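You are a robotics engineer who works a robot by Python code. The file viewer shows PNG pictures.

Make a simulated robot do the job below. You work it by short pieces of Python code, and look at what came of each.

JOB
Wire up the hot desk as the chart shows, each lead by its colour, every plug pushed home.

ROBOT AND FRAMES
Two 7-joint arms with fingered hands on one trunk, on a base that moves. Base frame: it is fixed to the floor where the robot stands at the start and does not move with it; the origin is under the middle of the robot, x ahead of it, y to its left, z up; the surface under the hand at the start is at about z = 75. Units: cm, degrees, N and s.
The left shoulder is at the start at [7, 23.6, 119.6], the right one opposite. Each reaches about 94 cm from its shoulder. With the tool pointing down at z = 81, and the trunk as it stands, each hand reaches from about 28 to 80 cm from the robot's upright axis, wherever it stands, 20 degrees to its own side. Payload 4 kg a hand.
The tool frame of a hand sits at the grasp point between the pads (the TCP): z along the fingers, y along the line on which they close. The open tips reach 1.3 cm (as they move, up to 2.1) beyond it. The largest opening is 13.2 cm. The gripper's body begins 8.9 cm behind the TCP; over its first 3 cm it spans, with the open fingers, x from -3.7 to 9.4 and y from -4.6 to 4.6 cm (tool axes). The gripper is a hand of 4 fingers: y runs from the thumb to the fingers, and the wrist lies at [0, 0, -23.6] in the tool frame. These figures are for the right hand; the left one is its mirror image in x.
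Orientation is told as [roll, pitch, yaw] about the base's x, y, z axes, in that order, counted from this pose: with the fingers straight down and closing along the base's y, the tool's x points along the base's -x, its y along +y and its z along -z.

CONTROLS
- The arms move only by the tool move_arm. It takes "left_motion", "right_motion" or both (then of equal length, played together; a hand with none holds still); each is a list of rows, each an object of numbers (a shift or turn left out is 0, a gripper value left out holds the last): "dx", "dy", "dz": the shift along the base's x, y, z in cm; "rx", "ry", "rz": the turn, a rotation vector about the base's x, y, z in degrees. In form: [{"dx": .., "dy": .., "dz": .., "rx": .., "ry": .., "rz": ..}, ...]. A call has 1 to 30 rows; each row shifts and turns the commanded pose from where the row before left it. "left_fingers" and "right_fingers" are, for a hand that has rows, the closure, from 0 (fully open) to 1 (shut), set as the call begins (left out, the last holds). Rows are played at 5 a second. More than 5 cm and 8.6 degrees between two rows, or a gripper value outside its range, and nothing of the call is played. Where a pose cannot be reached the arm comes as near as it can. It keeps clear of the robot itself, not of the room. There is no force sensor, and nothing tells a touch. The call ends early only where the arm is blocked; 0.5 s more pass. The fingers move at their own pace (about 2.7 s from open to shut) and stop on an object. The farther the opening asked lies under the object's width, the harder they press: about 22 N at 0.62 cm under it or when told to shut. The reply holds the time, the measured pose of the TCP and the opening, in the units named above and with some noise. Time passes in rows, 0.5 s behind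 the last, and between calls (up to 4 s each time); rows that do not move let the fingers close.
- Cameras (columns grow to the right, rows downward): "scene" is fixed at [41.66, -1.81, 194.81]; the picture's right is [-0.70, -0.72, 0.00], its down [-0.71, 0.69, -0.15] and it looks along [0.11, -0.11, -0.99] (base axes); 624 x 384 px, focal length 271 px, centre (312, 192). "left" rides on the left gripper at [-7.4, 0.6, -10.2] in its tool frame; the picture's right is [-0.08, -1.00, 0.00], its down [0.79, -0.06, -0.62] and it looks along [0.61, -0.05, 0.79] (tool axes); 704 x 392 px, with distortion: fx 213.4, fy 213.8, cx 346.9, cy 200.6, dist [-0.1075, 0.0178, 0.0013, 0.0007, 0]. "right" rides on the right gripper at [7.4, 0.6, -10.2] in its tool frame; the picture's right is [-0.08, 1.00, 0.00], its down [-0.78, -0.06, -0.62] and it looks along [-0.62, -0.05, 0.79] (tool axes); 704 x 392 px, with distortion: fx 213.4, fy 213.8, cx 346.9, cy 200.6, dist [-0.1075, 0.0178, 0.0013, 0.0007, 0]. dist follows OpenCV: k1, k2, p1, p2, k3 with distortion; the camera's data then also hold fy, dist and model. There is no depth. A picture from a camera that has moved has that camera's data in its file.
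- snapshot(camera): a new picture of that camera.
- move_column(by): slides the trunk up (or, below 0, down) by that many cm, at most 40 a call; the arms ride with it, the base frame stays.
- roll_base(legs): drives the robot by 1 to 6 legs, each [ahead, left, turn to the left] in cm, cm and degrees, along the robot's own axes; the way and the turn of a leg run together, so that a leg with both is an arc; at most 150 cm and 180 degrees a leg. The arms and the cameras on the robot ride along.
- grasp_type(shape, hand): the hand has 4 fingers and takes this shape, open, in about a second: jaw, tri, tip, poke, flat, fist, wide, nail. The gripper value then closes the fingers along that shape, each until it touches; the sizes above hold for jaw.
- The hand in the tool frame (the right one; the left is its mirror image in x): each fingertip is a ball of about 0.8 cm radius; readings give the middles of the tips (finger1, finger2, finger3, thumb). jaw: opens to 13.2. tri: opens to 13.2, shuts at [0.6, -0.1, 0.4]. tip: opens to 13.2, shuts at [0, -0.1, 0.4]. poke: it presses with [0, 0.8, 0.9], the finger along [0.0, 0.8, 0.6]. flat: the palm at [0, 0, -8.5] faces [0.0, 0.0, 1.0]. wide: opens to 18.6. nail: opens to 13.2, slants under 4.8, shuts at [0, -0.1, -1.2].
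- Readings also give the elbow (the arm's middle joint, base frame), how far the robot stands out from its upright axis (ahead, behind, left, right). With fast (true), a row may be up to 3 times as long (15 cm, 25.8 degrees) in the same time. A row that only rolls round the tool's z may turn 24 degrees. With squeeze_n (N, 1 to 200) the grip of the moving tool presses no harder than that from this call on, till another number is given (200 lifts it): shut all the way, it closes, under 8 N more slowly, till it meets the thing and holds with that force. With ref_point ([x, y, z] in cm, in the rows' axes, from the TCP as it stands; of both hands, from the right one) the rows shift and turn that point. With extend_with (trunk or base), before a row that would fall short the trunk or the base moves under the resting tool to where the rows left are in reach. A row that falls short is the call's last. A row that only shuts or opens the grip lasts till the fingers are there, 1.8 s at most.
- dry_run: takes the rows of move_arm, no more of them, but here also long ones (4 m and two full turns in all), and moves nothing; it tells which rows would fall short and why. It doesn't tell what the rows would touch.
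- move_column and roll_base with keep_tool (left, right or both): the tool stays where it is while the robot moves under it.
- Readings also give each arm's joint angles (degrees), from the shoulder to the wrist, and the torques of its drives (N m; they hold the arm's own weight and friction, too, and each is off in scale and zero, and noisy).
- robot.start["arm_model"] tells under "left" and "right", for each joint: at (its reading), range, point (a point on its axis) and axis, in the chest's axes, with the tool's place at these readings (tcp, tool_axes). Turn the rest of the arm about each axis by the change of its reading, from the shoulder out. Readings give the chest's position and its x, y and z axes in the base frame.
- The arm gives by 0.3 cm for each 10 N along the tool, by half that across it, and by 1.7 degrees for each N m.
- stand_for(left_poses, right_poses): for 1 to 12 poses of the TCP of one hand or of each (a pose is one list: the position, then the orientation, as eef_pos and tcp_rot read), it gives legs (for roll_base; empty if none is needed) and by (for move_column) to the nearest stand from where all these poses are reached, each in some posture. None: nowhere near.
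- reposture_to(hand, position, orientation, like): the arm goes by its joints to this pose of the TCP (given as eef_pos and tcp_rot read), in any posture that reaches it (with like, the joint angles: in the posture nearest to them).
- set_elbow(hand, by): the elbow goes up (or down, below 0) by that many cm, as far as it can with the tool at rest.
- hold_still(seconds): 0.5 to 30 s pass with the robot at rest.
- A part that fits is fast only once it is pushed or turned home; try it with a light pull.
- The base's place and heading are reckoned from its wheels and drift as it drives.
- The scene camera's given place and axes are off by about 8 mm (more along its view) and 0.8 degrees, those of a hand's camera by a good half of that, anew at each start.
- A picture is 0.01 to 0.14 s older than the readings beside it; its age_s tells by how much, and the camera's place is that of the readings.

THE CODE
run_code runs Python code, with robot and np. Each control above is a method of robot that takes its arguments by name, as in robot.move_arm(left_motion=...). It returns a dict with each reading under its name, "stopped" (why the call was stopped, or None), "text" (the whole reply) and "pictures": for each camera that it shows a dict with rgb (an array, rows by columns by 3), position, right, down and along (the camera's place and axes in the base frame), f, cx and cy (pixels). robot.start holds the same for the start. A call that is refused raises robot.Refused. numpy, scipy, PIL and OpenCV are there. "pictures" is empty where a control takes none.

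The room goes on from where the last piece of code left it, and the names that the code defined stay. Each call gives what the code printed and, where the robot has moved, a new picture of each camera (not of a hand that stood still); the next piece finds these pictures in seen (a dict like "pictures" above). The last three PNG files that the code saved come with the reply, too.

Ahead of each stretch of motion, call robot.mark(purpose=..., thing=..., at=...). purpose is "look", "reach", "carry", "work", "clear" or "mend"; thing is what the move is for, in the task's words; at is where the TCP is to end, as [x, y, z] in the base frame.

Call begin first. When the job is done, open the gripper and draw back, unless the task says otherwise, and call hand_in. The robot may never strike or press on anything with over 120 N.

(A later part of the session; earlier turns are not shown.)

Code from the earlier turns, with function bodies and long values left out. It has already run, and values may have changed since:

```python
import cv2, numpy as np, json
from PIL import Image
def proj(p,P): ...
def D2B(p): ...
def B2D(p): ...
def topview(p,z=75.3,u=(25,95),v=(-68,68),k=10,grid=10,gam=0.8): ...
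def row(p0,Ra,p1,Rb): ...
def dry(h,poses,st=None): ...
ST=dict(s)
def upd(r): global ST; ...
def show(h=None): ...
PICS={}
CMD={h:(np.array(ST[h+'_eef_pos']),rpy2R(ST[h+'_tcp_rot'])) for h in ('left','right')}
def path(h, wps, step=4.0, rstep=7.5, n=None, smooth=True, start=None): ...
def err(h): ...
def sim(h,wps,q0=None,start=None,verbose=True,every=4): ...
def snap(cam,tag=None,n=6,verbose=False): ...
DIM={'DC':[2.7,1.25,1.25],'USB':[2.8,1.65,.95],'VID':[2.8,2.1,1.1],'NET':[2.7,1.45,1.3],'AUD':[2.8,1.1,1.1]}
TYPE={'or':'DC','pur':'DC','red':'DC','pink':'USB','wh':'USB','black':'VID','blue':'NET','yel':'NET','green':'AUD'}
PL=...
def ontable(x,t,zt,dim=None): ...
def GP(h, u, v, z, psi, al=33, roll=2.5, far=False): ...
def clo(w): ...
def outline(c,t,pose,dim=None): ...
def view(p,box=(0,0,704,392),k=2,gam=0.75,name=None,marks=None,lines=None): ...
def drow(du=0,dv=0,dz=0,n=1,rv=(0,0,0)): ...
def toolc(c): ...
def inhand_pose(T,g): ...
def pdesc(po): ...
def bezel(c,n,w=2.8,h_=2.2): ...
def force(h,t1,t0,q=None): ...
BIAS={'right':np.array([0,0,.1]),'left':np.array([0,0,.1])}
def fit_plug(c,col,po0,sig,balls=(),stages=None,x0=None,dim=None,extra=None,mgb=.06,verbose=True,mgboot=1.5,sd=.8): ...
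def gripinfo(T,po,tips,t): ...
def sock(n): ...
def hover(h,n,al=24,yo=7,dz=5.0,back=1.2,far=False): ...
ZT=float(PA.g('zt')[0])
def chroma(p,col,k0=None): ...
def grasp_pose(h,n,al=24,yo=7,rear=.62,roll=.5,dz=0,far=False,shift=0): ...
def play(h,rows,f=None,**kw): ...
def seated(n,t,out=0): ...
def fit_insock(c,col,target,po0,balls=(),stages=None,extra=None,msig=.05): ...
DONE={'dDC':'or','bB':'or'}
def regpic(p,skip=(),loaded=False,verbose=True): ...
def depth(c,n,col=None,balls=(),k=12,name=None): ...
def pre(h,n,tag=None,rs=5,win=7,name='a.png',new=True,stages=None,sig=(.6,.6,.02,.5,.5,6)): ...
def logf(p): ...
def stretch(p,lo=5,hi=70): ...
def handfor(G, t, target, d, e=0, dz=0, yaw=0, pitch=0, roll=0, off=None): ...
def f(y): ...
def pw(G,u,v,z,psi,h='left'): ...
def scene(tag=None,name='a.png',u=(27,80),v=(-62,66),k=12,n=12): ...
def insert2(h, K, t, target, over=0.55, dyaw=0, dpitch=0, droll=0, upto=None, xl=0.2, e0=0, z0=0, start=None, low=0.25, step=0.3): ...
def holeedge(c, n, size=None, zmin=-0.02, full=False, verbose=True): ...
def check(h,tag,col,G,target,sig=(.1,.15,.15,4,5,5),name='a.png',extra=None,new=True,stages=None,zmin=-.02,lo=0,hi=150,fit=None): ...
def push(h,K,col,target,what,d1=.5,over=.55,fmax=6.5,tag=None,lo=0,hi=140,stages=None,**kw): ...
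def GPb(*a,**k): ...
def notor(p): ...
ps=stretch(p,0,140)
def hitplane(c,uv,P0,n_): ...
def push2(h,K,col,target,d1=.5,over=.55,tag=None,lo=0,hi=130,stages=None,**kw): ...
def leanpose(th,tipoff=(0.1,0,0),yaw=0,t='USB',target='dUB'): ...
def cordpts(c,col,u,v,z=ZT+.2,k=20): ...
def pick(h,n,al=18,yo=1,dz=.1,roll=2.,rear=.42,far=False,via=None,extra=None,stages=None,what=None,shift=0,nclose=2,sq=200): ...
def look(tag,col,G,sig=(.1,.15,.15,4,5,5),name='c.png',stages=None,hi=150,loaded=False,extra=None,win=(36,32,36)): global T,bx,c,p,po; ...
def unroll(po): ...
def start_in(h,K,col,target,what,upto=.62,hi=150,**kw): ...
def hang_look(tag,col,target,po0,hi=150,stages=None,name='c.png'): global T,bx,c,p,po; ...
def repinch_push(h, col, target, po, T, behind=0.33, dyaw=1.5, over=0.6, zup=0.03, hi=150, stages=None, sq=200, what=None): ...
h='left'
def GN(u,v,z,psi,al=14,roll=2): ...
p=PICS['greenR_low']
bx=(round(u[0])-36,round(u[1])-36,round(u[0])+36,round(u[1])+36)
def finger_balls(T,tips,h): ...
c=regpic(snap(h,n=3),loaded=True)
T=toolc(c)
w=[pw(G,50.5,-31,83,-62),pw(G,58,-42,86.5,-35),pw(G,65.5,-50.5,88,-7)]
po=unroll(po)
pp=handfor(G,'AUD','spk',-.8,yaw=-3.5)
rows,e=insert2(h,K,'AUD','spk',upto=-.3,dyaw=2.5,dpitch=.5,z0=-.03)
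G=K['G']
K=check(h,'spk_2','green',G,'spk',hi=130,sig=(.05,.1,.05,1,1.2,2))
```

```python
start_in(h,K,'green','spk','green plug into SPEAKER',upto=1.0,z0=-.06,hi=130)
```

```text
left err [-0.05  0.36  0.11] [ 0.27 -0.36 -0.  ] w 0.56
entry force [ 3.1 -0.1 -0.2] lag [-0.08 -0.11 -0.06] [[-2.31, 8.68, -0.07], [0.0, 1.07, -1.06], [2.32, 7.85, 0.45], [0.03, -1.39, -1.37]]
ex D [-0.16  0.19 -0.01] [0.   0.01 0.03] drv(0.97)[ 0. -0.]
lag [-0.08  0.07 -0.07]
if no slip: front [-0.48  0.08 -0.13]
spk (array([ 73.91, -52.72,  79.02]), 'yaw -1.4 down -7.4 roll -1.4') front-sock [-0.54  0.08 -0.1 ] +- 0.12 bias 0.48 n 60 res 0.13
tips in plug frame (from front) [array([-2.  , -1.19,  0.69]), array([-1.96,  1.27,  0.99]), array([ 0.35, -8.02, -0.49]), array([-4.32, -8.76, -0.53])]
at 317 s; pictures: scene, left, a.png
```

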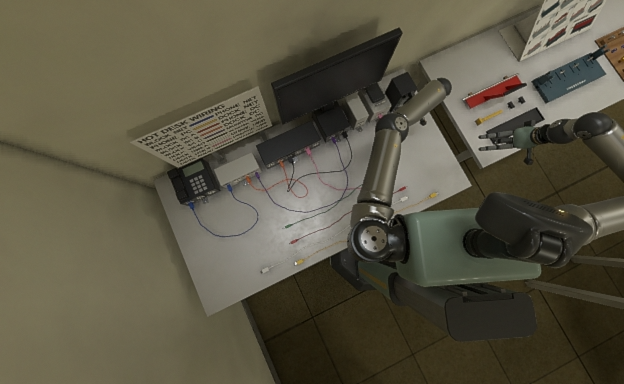

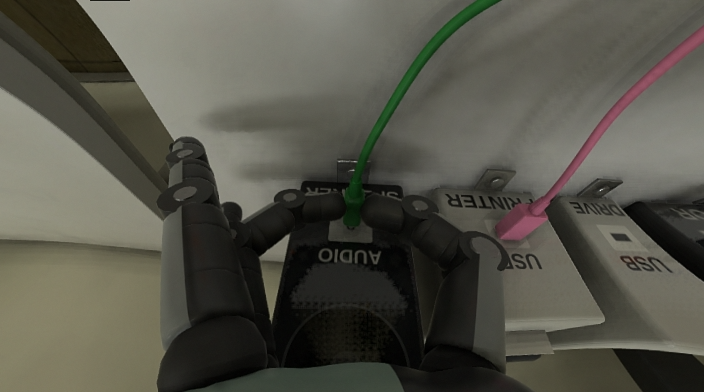

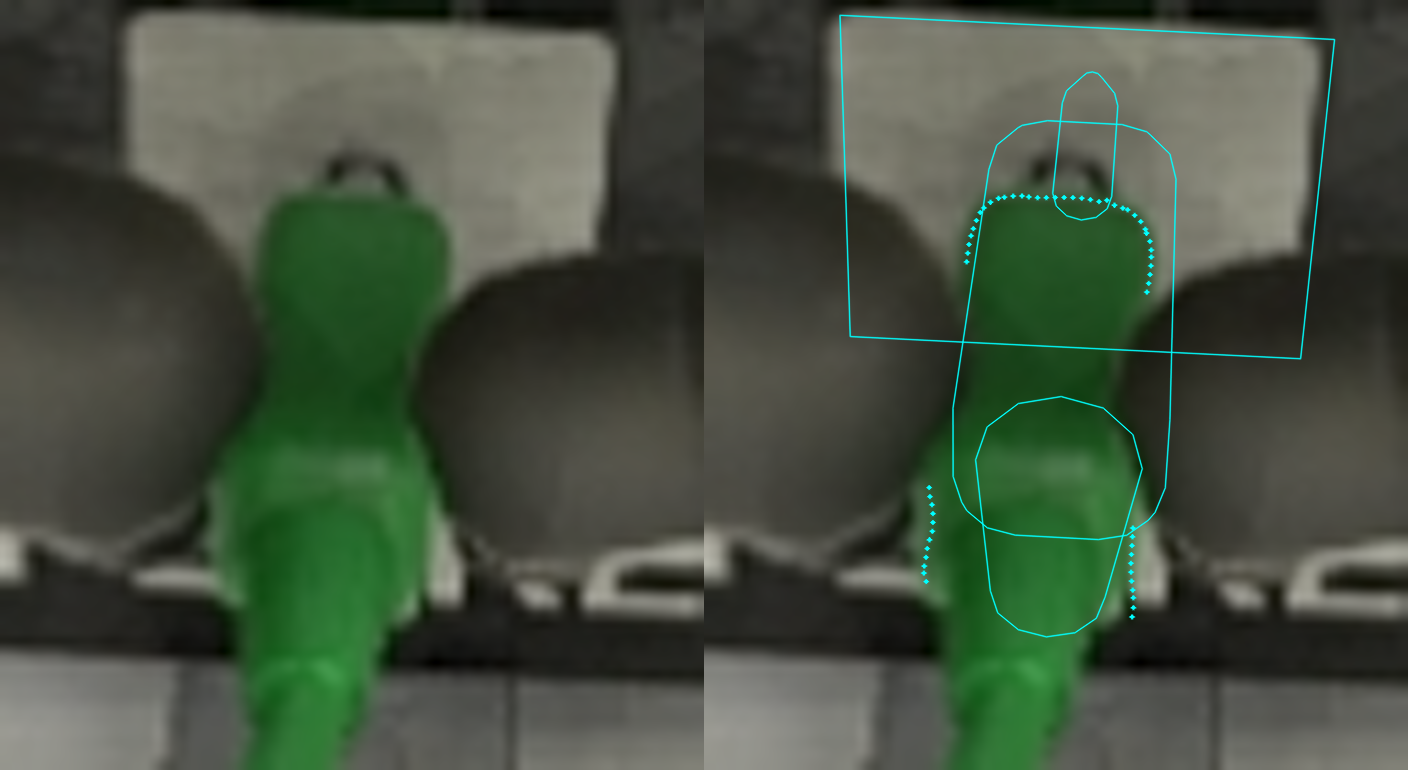

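```python
play(h,drow(du=.05,dz=.03)+drow(du=.15)+drow(du=.9,dv=-.03,n=3),1.0,squeeze_n=200);print(force(h,ST[h+'_joint torques'],K['t0'])[0],ST[h+'_fingertips'])
def homecheck(tag,col,target,K,name='a.png',po0=None,stages=None,lo=0,hi=140,bez=False):
    global p,c,T,po,bx,ps
    p=snap(h,tag,n=10);c=regpic(p,[target],True)
    if bez: o=bezedge(c,target);c['position']=c['position']-D2B((0,o[0],o[1]))
    T=toolc(c);t=TYPE[col];print('lag',B2D(T[0]-p['tcp']+K['off']).round(2))
    g=inhand_pose(T,K['G']);print('if no slip: front',(B2D(g[0]+g[1][:,0]*DIM[t][0]/2)-sock(target)).round(2))
    po,m=fit_insock(c,col,target,po0 or seated(target,t,.1),finger_balls(T,p['tips'],h),stages=stages);gripinfo(T,po,[p['tips'][i] for i in(1,3,2,0)],t)
    u=proj(c,po[0]);bx=(round(u[0])-32,round(u[1])-32,round(u[0])+32,round(u[1])+38);ps=stretch(p,lo,hi)
    Image.fromarray(np.hstack([view(ps,bx,11,gam=.8),view(ps,bx,11,gam=.8,lines=outline(c,t,seated(target,t))+[bezel(c,target)],marks=m)])).save(name)
homecheck('spk_home','green','spk',K,hi=130)
```

```text
left err [-0.43  0.47  0.12] [ 0.28 -0.06  0.1 ] w 0.46
[10.3 -2.3  0.6] [[-2.26, 8.42, 0.26], [0.0, 0.89, -1.0], [2.26, 7.89, 0.35], [0.03, -1.39, -1.37]]
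ex D [-0.57  0.19  0.  ] [-0.01  0.01  0.02] drv(0.97)[ 0. -0.]
lag [-0.49  0.06 -0.06]
if no slip: front [ 0.21  0.04 -0.09]
spk (array([ 74.35, -52.78,  79.32]), 'yaw 0.1 down 2.1 roll 1.1') front-sock [-0.09  0.05 -0.02] +- 0.1 bias 0.63 n 55 res 0.16
tips in plug frame (from front) [array([-1.85, -0.95,  0.31]), array([-1.81,  1.35,  0.57]), array([ 0.35, -8.09, -0.05]), array([-4.04, -8.45, -1.21])]
at 318 s; pictures: scene, left, a.png
```

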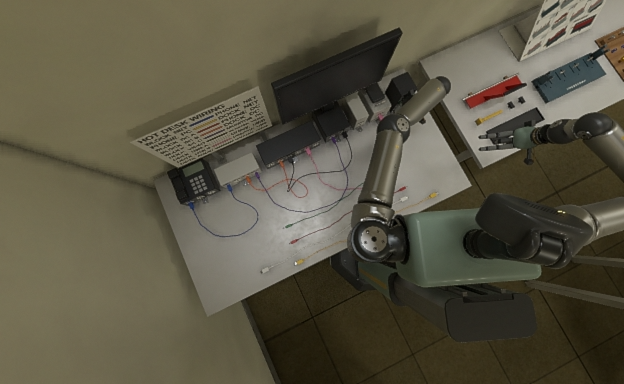

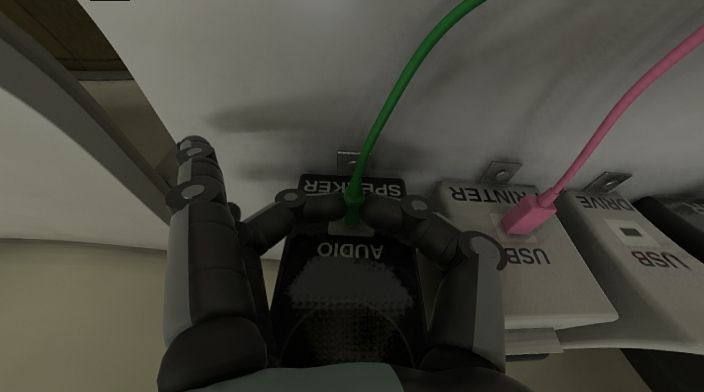

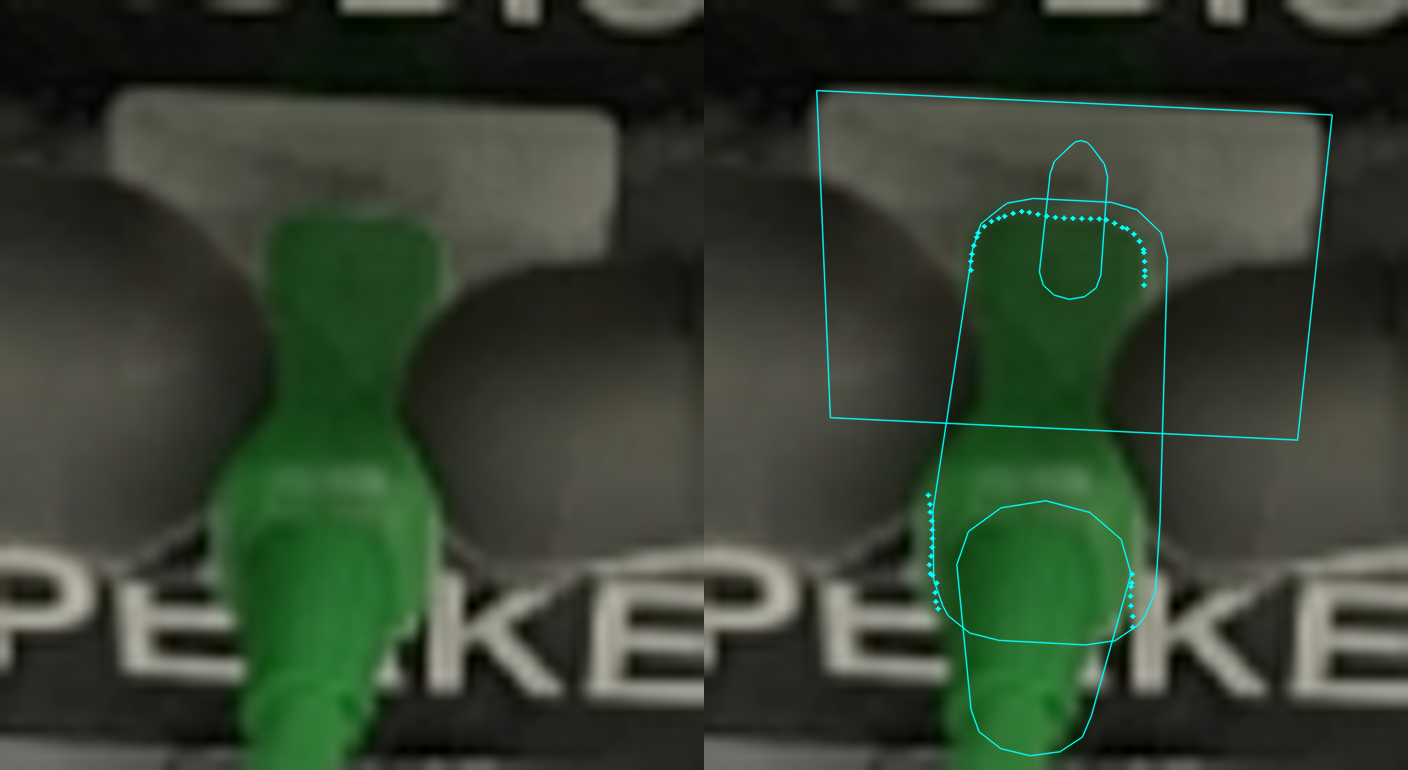

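```python
play(h,drow(du=.3));print(force(h,ST[h+'_joint torques'],K['t0'])[0],ST[h+'_fingertips'])
homecheck('spk_home2','green','spk',K,hi=130)
```

```text
left err [-0.7   0.44  0.09] [ 0.28 -0.06  0.1 ] w 0.46
[16.1 -3.2  0.3] [[-2.26, 8.42, 0.26], [0.0, 0.89, -1.0], [2.26, 7.89, 0.35], [0.03, -1.39, -1.37]]
ex D [-0.8   0.14 -0.02] [-0.01  0.01  0.02] drv(0.97)[ 0. -0.]
lag [-0.72  0.02 -0.09]
if no slip: front [ 0.28 -0.01 -0.12]
spk (array([ 74.44, -52.82,  79.33]), 'yaw 0.3 down 2.6 roll 1.6') front-sock [-0.    0.02 -0.02] +- 0.1 bias 0.68 n 55 res 0.19
tips in plug frame (from front) [array([-1.87, -0.95,  0.27]), array([-1.82,  1.34,  0.52]), array([ 0.31, -8.1 , -0.01]), array([-4.07, -8.46, -1.2 ])]
at 319 s; pictures: scene, a.png
```

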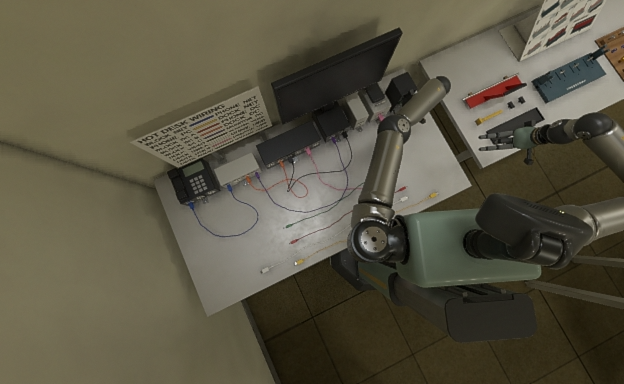

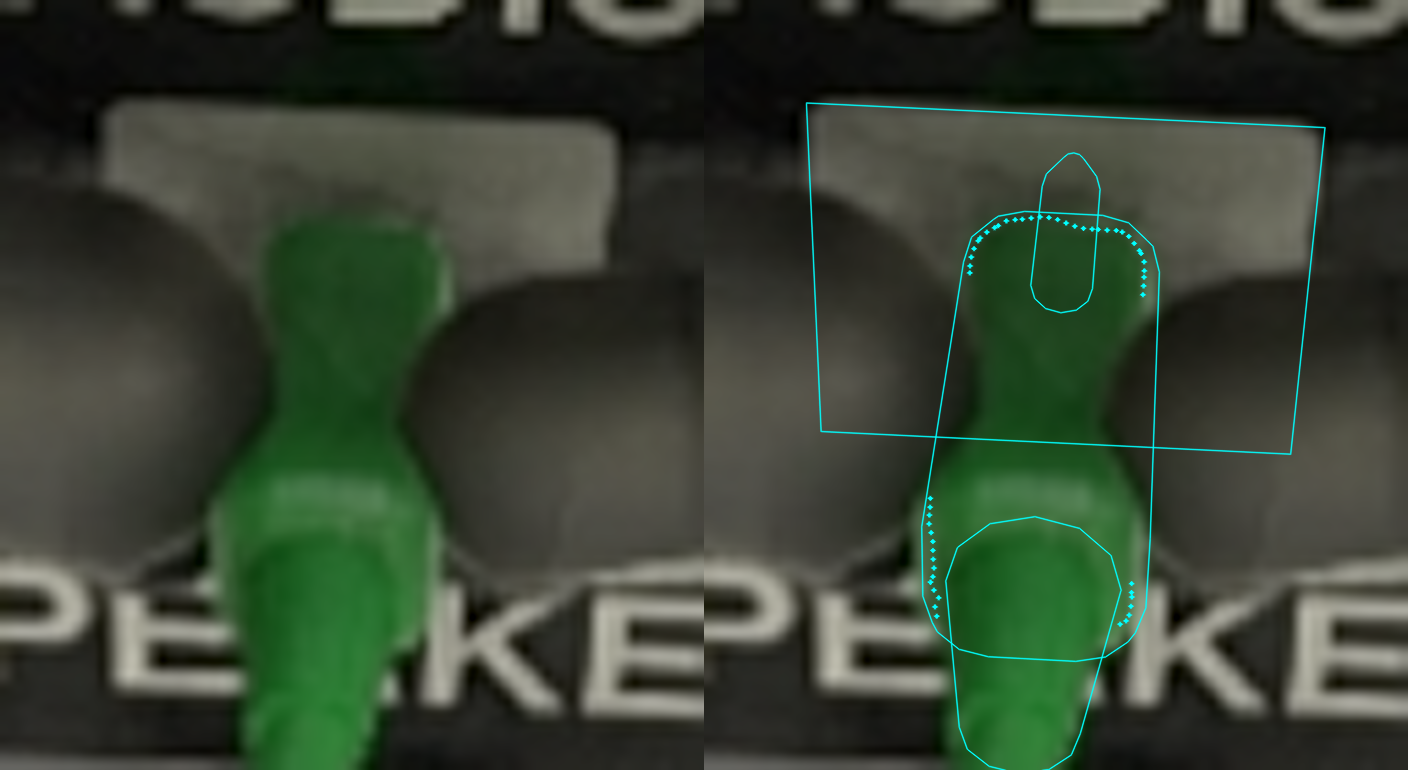

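```python
DONE['spk']='green';n='whR';PL[n]=[36.9,-34.0,-92.]
hv=hover(h,n,al=18,yo=1,dz=4.2);gp=grasp_pose(h,n,al=18,yo=1,dz=.1,roll=2,rear=.42)
a=GP(h,65.5,-51,85,-8,15,2)
wps=[a,GP(h,50,-40,84,-50,18,2),hv,gp]
print(dry(h,wps,ST)['text'][:500]);sim(h,wps,every=3)
w2=[gp,GP(h,42,-34,81,-80,18,2),GP(h,55,-34,83,-40,18,2),GP(h,66,-32,81.5,-5,18,2),GP(h,74.5,-31.9,79.5,-3,18,2)]
print(dry(h,wps[:-1]+w2,ST)['text'][:500])
```

```text
every row is in reach
left fingertips at the last pose, as now bent (base frame): [[18.2, -38.3, 75.8], [24.7, -42.7, 77.5], [17.2, -42.6, 77.1], [26.8, -43.5, 77.6]]
0 [  86.  -12. -108.   51.  -70.   -7.   82.] 0.0 [ 59. -24. 119.]
3 [  90.   -1. -102.   87.  -77.  -15.   94.] 0.0 [ 63. -19. 122.]
6 [  90.    6. -104.  113.  -75.  -22.   89.] 0.0 [ 65. -15. 122.]
9 [  88.   10. -107.  129.  -71.  -29.   78.] 0.0 [ 65. -13. 120.]
12 [  84.   11. -112.  137.  -66.  -35.   58.] 0.0 [ 65. -12. 117.]
14 [  76.   11. -117.  132.  -60.  -42.   41.] 0.0 [ 64. -12. 112.]
every row is in reach
left fingertips at the last pose, as now bent (base frame): [[56.3, -60.8, 79.4], [60.7, -54.3, 81.1], [60.6, -61.8, 80.7], [61.4, -52.2, 81.2]]
at 319 s; pictures: scene
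```

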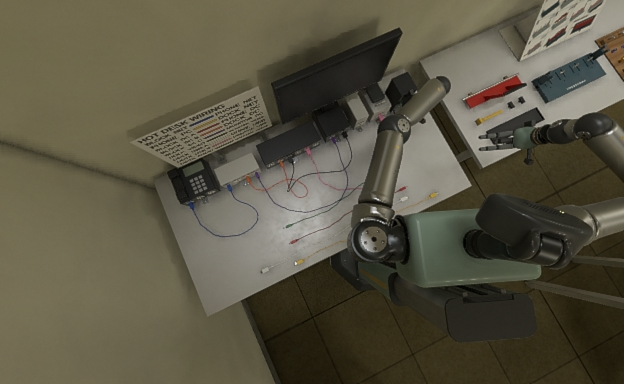

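```python
play(h,drow(du=-.7))
robot.mark(purpose='clear',thing='green plug in SPEAKER',at=(CMD[h][0]+D2B((-5,0,9))).tolist())
play(h,drow(n=1)+drow(du=-.6,dz=.6)+drow(du=-1.8,dz=1)+drow(du=-2.6,dz=.6),clo(2.6))
p=snap(h,'spk_after',n=8);c=regpic(p,['spk']);im1=depth(c,'spk')
r=upd(robot.move_column(by=7));print(r['stopped'],ST['chest position'])
for hh in('left','right'):CMD[hh]=(CMD[hh][0]+[0,0,7],CMD[hh][1])
print(err('left'),err('right'))
r=upd(robot.grasp_type(shape='tip',hand=h))
wps=[GP(h,50,-41,85,-50,18,2),hv];print(dry(h,wps+[gp]+w2[1:],ST)['text'][:200])
robot.mark(purpose='reach',thing='white lead, right plug',at=hv[0].tolist())
play(h,path(h,wps,step=3.3,rstep=7.5),clo(2.5));print(ST[h+'_fingertips'])
c=pre(h,n,rs=14,win=7);Image.fromarray(im1).save('b.png')
```

```text
left err [-0.03  0.48  0.07] [ 0.17 -0.45  0.27] w 0.46
left err [0.07 0.5  0.13] [ 0.07 -0.45  0.15] w 2.76
ex D [-0.06  0.11  0.03] [0.02 0.02 0.07] drv(0.98)[ 0. -0.]
spk (array([ 74.36, -52.86,  79.31]), 'yaw -0.4 down 1.2 roll 2.2') front-sock [-0.08 -0.04 -0.01] +- 0.11 bias 0.29 n 75 res 0.08
None [9.69, -26.81, 129.0]
(array([0.08, 0.43, 0.05]), array([ 0.27, -0.26,  0.1 ])) (array([-0.08,  0.2 , -0.06]), array([-0.18,  0.07,  0.06]))
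every row is in reach
left fingertips at the last pose, as now bent (base frame): [[54.8, -61.8, 80.5], [58.2, -60.2, 79.7], [58.9, -63.3, 81.9], [63.4, -46.7, 79.3]]
left err [-0.17  0.59  0.41] [ 0.08 -0.03  0.5 ] w 2.43
[[-2.34, 10.11, -1.16], [0.07, 2.05, 0.5], [2.32, 10.18, -1.25], [0.01, -2.32, 0.31]]
ex D [-0.01  0.1   0.11] [0. 0. 0.] 
bias [-0.01  0.43  0.26]
plug x [-0.04  0.01  0.    0.04 -0.13  0.55 -0.03] +- [0.03 0.01 0.02 0.48 0.47 0.55 0.08] n 110 res 0.14
whR [ 37.21 -34.22 -91.45]
at 327 s; pictures: scene, right, left, a.png, b.png
```

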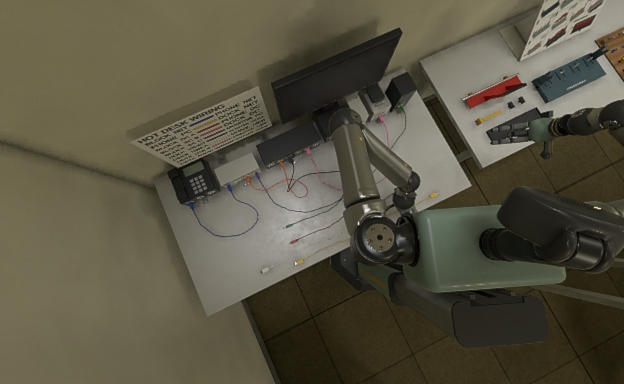

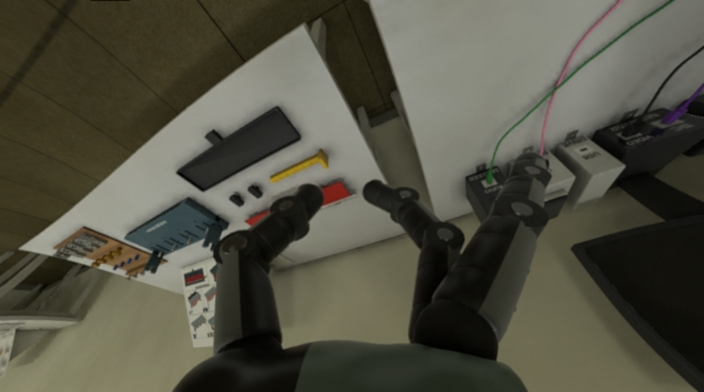

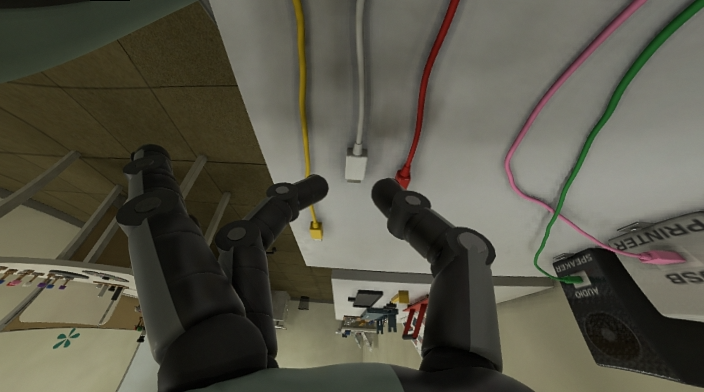

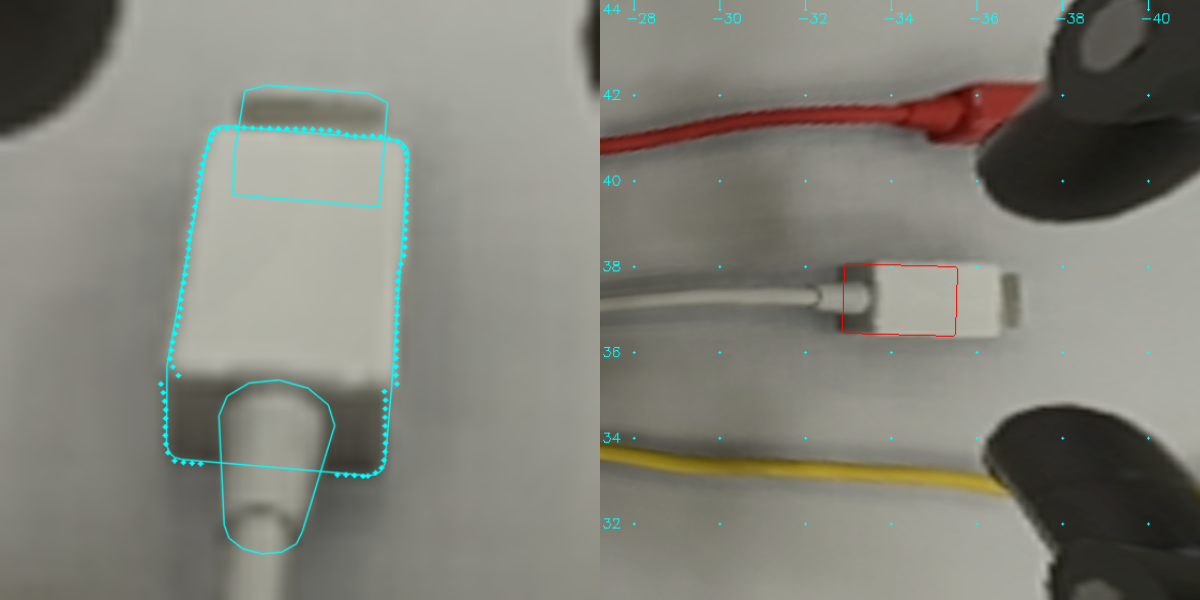

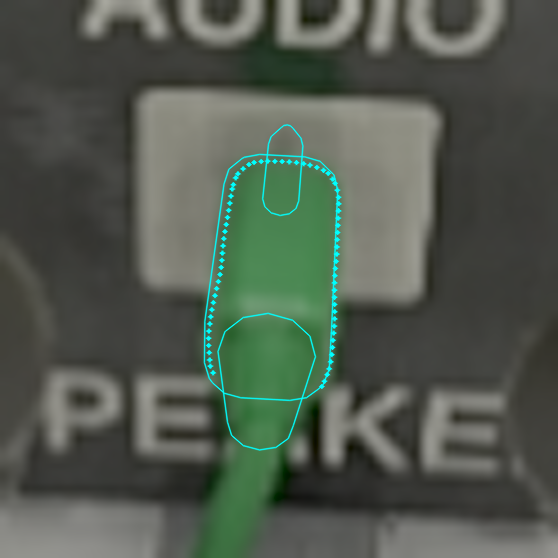

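```python
rc=cordpts(c,'red',(39.5,43),np.arange(-33,-25.,1.));print(rc)
G=pick(h,n,what='white lead, right plug',dz=.05,roll=2,yo=0,rear=.42,sq=5)
```

```text
[[ 41.55 -33.     0.4   80.53]
 [ 41.52 -32.     0.4   80.45]
 [ 41.45 -31.     0.35  82.09]
 [ 41.3  -30.     0.35  82.88]
 [ 41.09 -29.     0.35  82.53]
 [ 40.91 -28.     0.35  84.08]
 [ 40.78 -27.     0.4   84.58]
 [ 40.8  -26.     0.35  84.7 ]]
left err [0.03 0.58 0.48] [-0.32 -0.47  0.26] w 2.46
force [-1.9  0.1 -6.3]
left err [0.14 0.58 0.32] [-0.22 -0.67  0.32] w 1.37
[[-2.26, 9.71, -0.68], [0.03, 1.1, 0.43], [2.31, 9.67, -0.66], [0.03, -1.76, 0.29]] force [-4.  -0.2 -6.9]
ex D [0.16 0.03 0.05] [0. 0. 0.] 
lag [0.16 0.03 0.05]
plug x [-0.03 -0.17 -0.04 -1.87 -0.03 -1.11 -0.15] +- [0.06 0.01 0.04 1.49 1.11 0.72 0.16] n 83 res 0.24
(array([ 37.44, -34.19,  75.59]), 'yaw -92.6 down -0.0 roll -1.9') half height 0.53
tips in plug frame (from front) [array([-2.17, -1.19,  0.51]), array([-2.28,  1.66,  0.66]), array([ 0.15, -7.76,  1.17]), array([-4.22, -7.86, -0.26])]
at 330 s; pictures: scene, left, a.png
```

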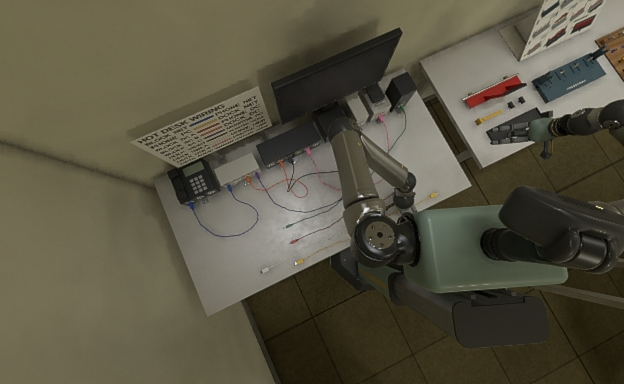

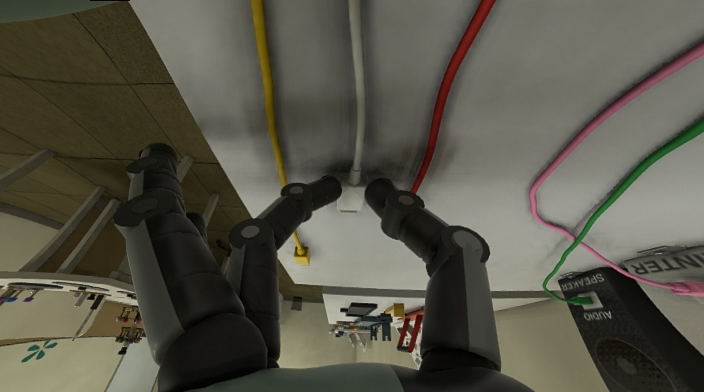

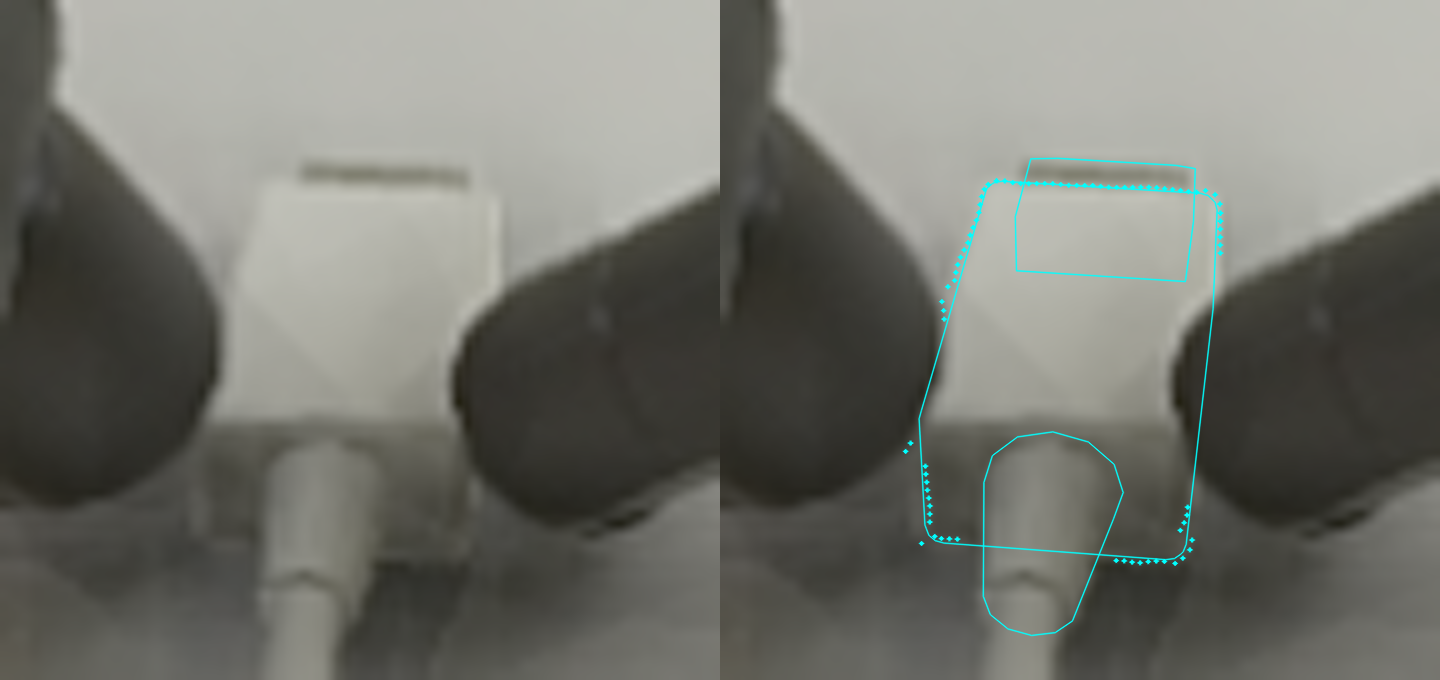

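```python
p=PICS['whR_shut'];c=regpic(p,loaded=True);T=toolc(c);po=ontable((37.42,-34.19,-92),'USB',ZT);G=(T[1].T@(po[0]-T[0]),T[1].T@po[1])
BIAS[h]=D2B((.05,.45,.2))
tgt=pw(G,41.35,-30.6,ZT+.4+.53+.35,-83)
robot.mark(purpose='work',thing='white plug, seated deeper in the pinch',at=(tgt[0]-[0,0,.8]).tolist())
a=(CMD[h][0]+[0,0,.25],CMD[h][1]);b=(CMD[h][0]+[0,0,1.],CMD[h][1]);m_=pw(G,39.4,-32.3,ZT+1.6,-87)
play(h,[row(*CMD[h],*a)]+drow(n=1)+[row(*a,*b)]+path(h,[m_,tgt],step=1.6,rstep=6,start=b))
G=look('whR_over','wh',G,win=(60,70,70),sig=(.08,.15,.1,2,3,3))
print(cordpts(c,'red',(39.5,43),[-28,-27,-26,-25]))
```

```text
ex D [0.16 0.03 0.05] [0. 0. 0.] 
left err [-0.02  0.41  0.17] [ 0.04 -0.25  0.24] w 1.32
ex D [-0.08 -0.04 -0.01] [ 0.    0.02 -0.03] drv(0.97)[-0. -0.]
lag [-0.09 -0.04 -0.02] [[-2.23, 9.01, -0.27], [-0.02, 1.26, 0.53], [2.22, 9.08, -0.28], [0.03, -1.76, 0.29]]
plug x [-0.01 -0.01 -0.03 -2.42 -1.16 -1.02  0.05] +- [0.07 0.01 0.05 1.16 1.06 0.54 0.14] n 89 res 0.14
(array([ 41.26, -30.63,  76.34]), 'yaw -83.7 down -1.2 roll -2.1')
tips in plug frame (from front) [array([-2.15, -1.34,  0.39]), array([-2.27,  1.68,  0.69])]
[[ 41.42 -28.     0.3   85.51]
 [ 41.26 -27.     0.35  77.11]
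 [ 41.2  -26.     0.35  75.94]
 [ 41.26 -25.     0.35  83.9 ]]
at 332 s; pictures: scene, left, c.png
```

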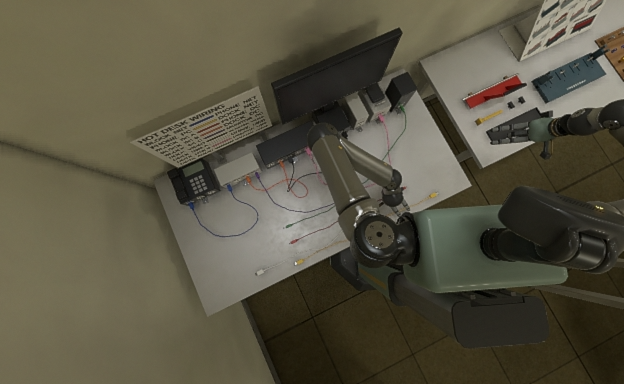

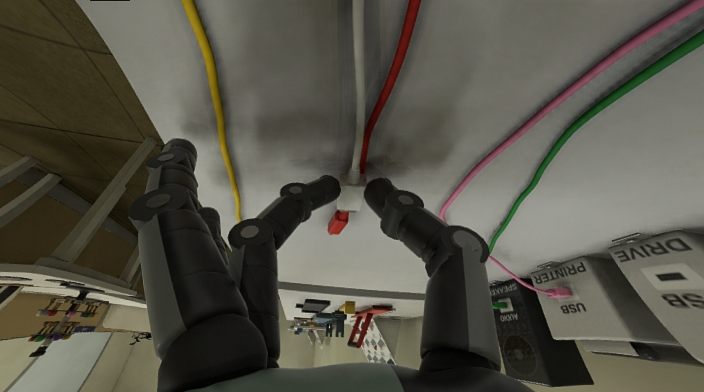

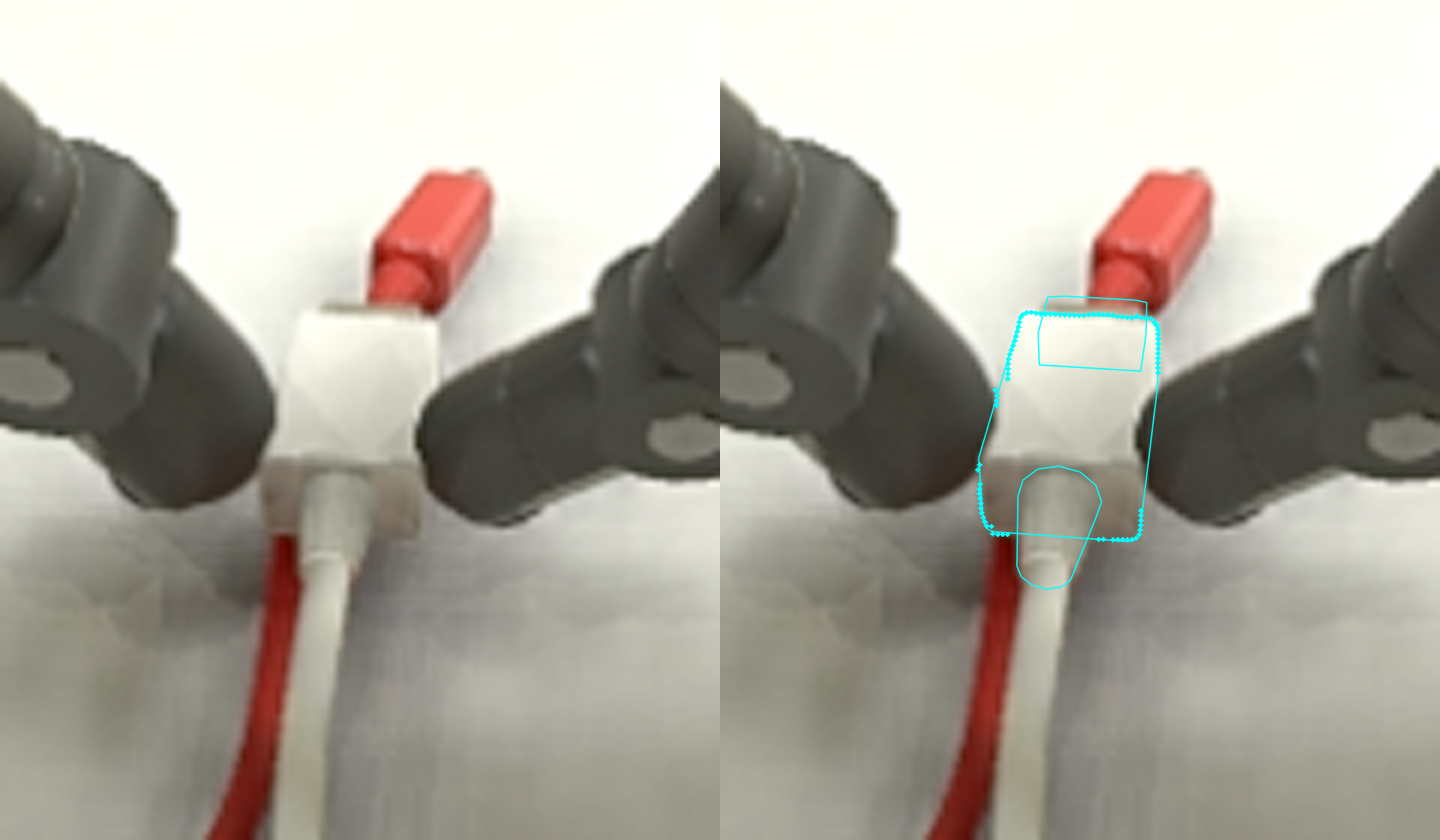

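```python
print(cordpts(c,'red',(39.5,43),[-29.5,-29,-28.5,-28,-27.5]))
A=chroma(c,'red');pr,m=fit_plug(c,'red',ontable((41.6,-36.2,-95),'DC',ZT),(.6,.6,.02,.5,.5,8),stages=[(A,r_,-1,2) for r_ in(5,4,3,2,1.5)]);print(pdesc(pr),B2D(pr[0]-pr[1][:,0]*2.3))
Image.fromarray(topview(c,z=ZT+.2,u=(37,46),v=(-39,-23),k=60,grid=1)).save('c.png')
```

```text
[[ 41.75 -29.5    0.25  81.14]
 [ 41.61 -29.     0.4   84.68]
 [ 41.51 -28.5    0.35  87.68]
 [ 41.42 -28.     0.3   85.51]
 [ 41.34 -27.5    0.3   88.13]]
plug x [-0.01 -0.23 -0.   -0.02  0.22 -1.64  0.41] +- [0.06 0.01 0.02 0.5  0.48 0.85 0.11] n 72 res 0.14
(array([ 41.38, -36.17,  75.7 ]), 'yaw -96.6 down 0.2 roll -0.0') [ 41.64217284 -33.88410181  75.7109725 ]
at 332 s; pictures: c.png
```

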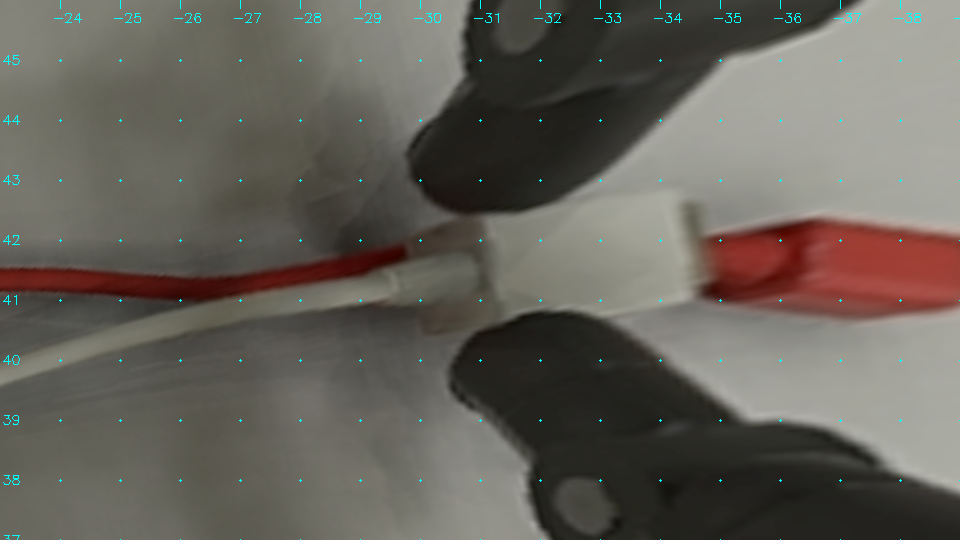

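```python
play(h,drow(du=.66,dz=-.05,rv=(0,0,3)))
G=look('whR_over2','wh',G,win=(60,70,70),sig=(.05,.1,.05,1,2,2))
print(cordpts(c,'red',(39.5,43.5),[-29.5,-29,-28.5,-28,-27,-26]))
Image.fromarray(topview(c,z=ZT+.2,u=(37,46),v=(-39,-23),k=60,grid=1)).save('d.png')
```

```text
left err [-0.02  0.45  0.15] [-0.28 -0.12  0.28] w 1.32
ex D [-0.   -0.02 -0.07] [0.02 0.04 0.04] drv(0.98)[ 0. -0.]
lag [-0.   -0.02 -0.08] [[-2.23, 9.01, -0.27], [-0.02, 1.26, 0.53], [2.22, 9.08, -0.28], [0.03, -1.76, 0.29]]
plug x [-0.   -0.01 -0.   -0.23 -0.65  0.12  0.04] +- [0.04 0.01 0.03 0.82 0.99 0.51 0.13] n 90 res 0.19
(array([ 42.05, -30.6 ,  76.23]), 'yaw -80.6 down -2.1 roll -2.6')
tips in plug frame (from front) [array([-2.14, -1.32,  0.4 ]), array([-2.25,  1.69,  0.71])]
[[ 41.58 -29.5    0.2   28.63]
 [ 41.53 -29.     0.2   70.35]
 [ 41.44 -28.5    0.15  66.27]
 [ 41.35 -28.     0.15  72.17]
 [ 41.17 -27.     0.15  45.94]
 [ 41.45 -26.     0.15  18.8 ]]
at 332 s; pictures: scene, left, c.png, d.png
```

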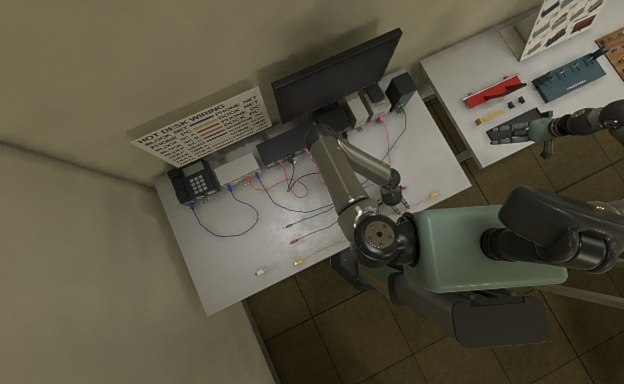

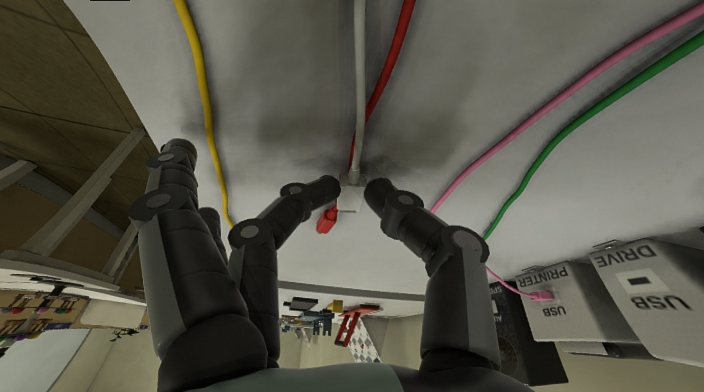

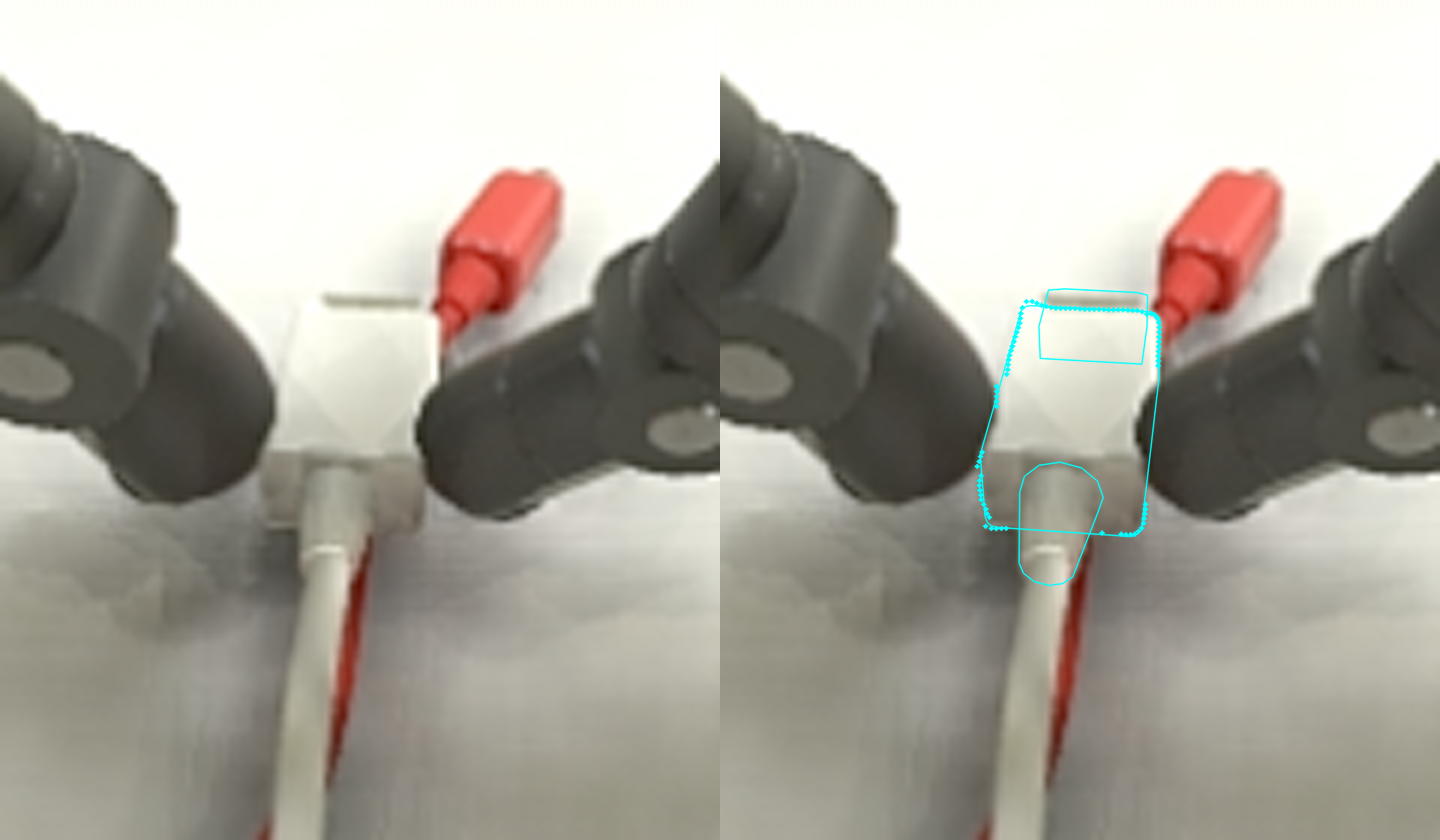

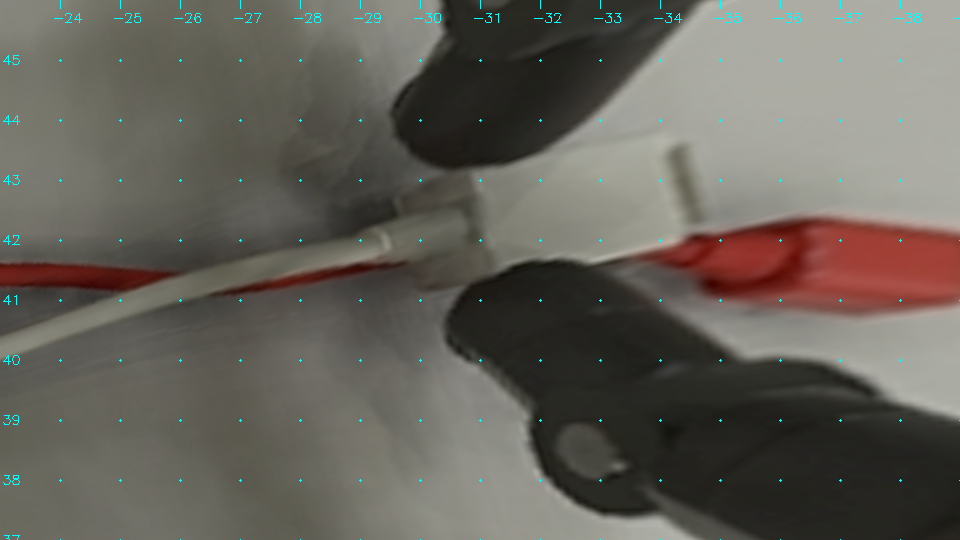

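```python
t_=ST[h+'_joint torques']
play(h,drow(du=-.22,dz=-.25,rv=(0,0,-3))+drow(dz=-.7,n=2));print(force(h,ST[h+'_joint torques'],t_)[0])
G2=look('whR_pressed','wh',(G[0]+G[1][:,2]*.25,G[1]),sig=(.1,.15,.25,6,6,5),loaded=True)
```

```text
left err [0.04 0.46 0.47] [-0.32 -0.5   0.31] w 1.43
[-1.6 -1.4 -9.1]
ex D [-0.06 -0.08  0.22] [ 0.    0.01 -0.  ] drv(0.98)[-0. -0.]
lag [-0.06 -0.08  0.21] [[-2.23, 9.01, -0.27], [-0.02, 1.26, 0.53], [2.22, 9.08, -0.28], [0.03, -1.7, 0.29]]
plug x [ 0.03  0.02  0.13  7.98 -7.62 -0.43  0.16] +- [0.09 0.02 0.07 1.62 1.37 0.88 0.15] n 95 res 0.18
(array([ 41.75, -30.68,  75.95]), 'yaw -84.2 down -9.8 roll 5.9')
tips in plug frame (from front) [array([-2.14, -1.32,  0.31]), array([-2.26,  1.65,  0.23])]
at 333 s; pictures: scene, left, c.png
```

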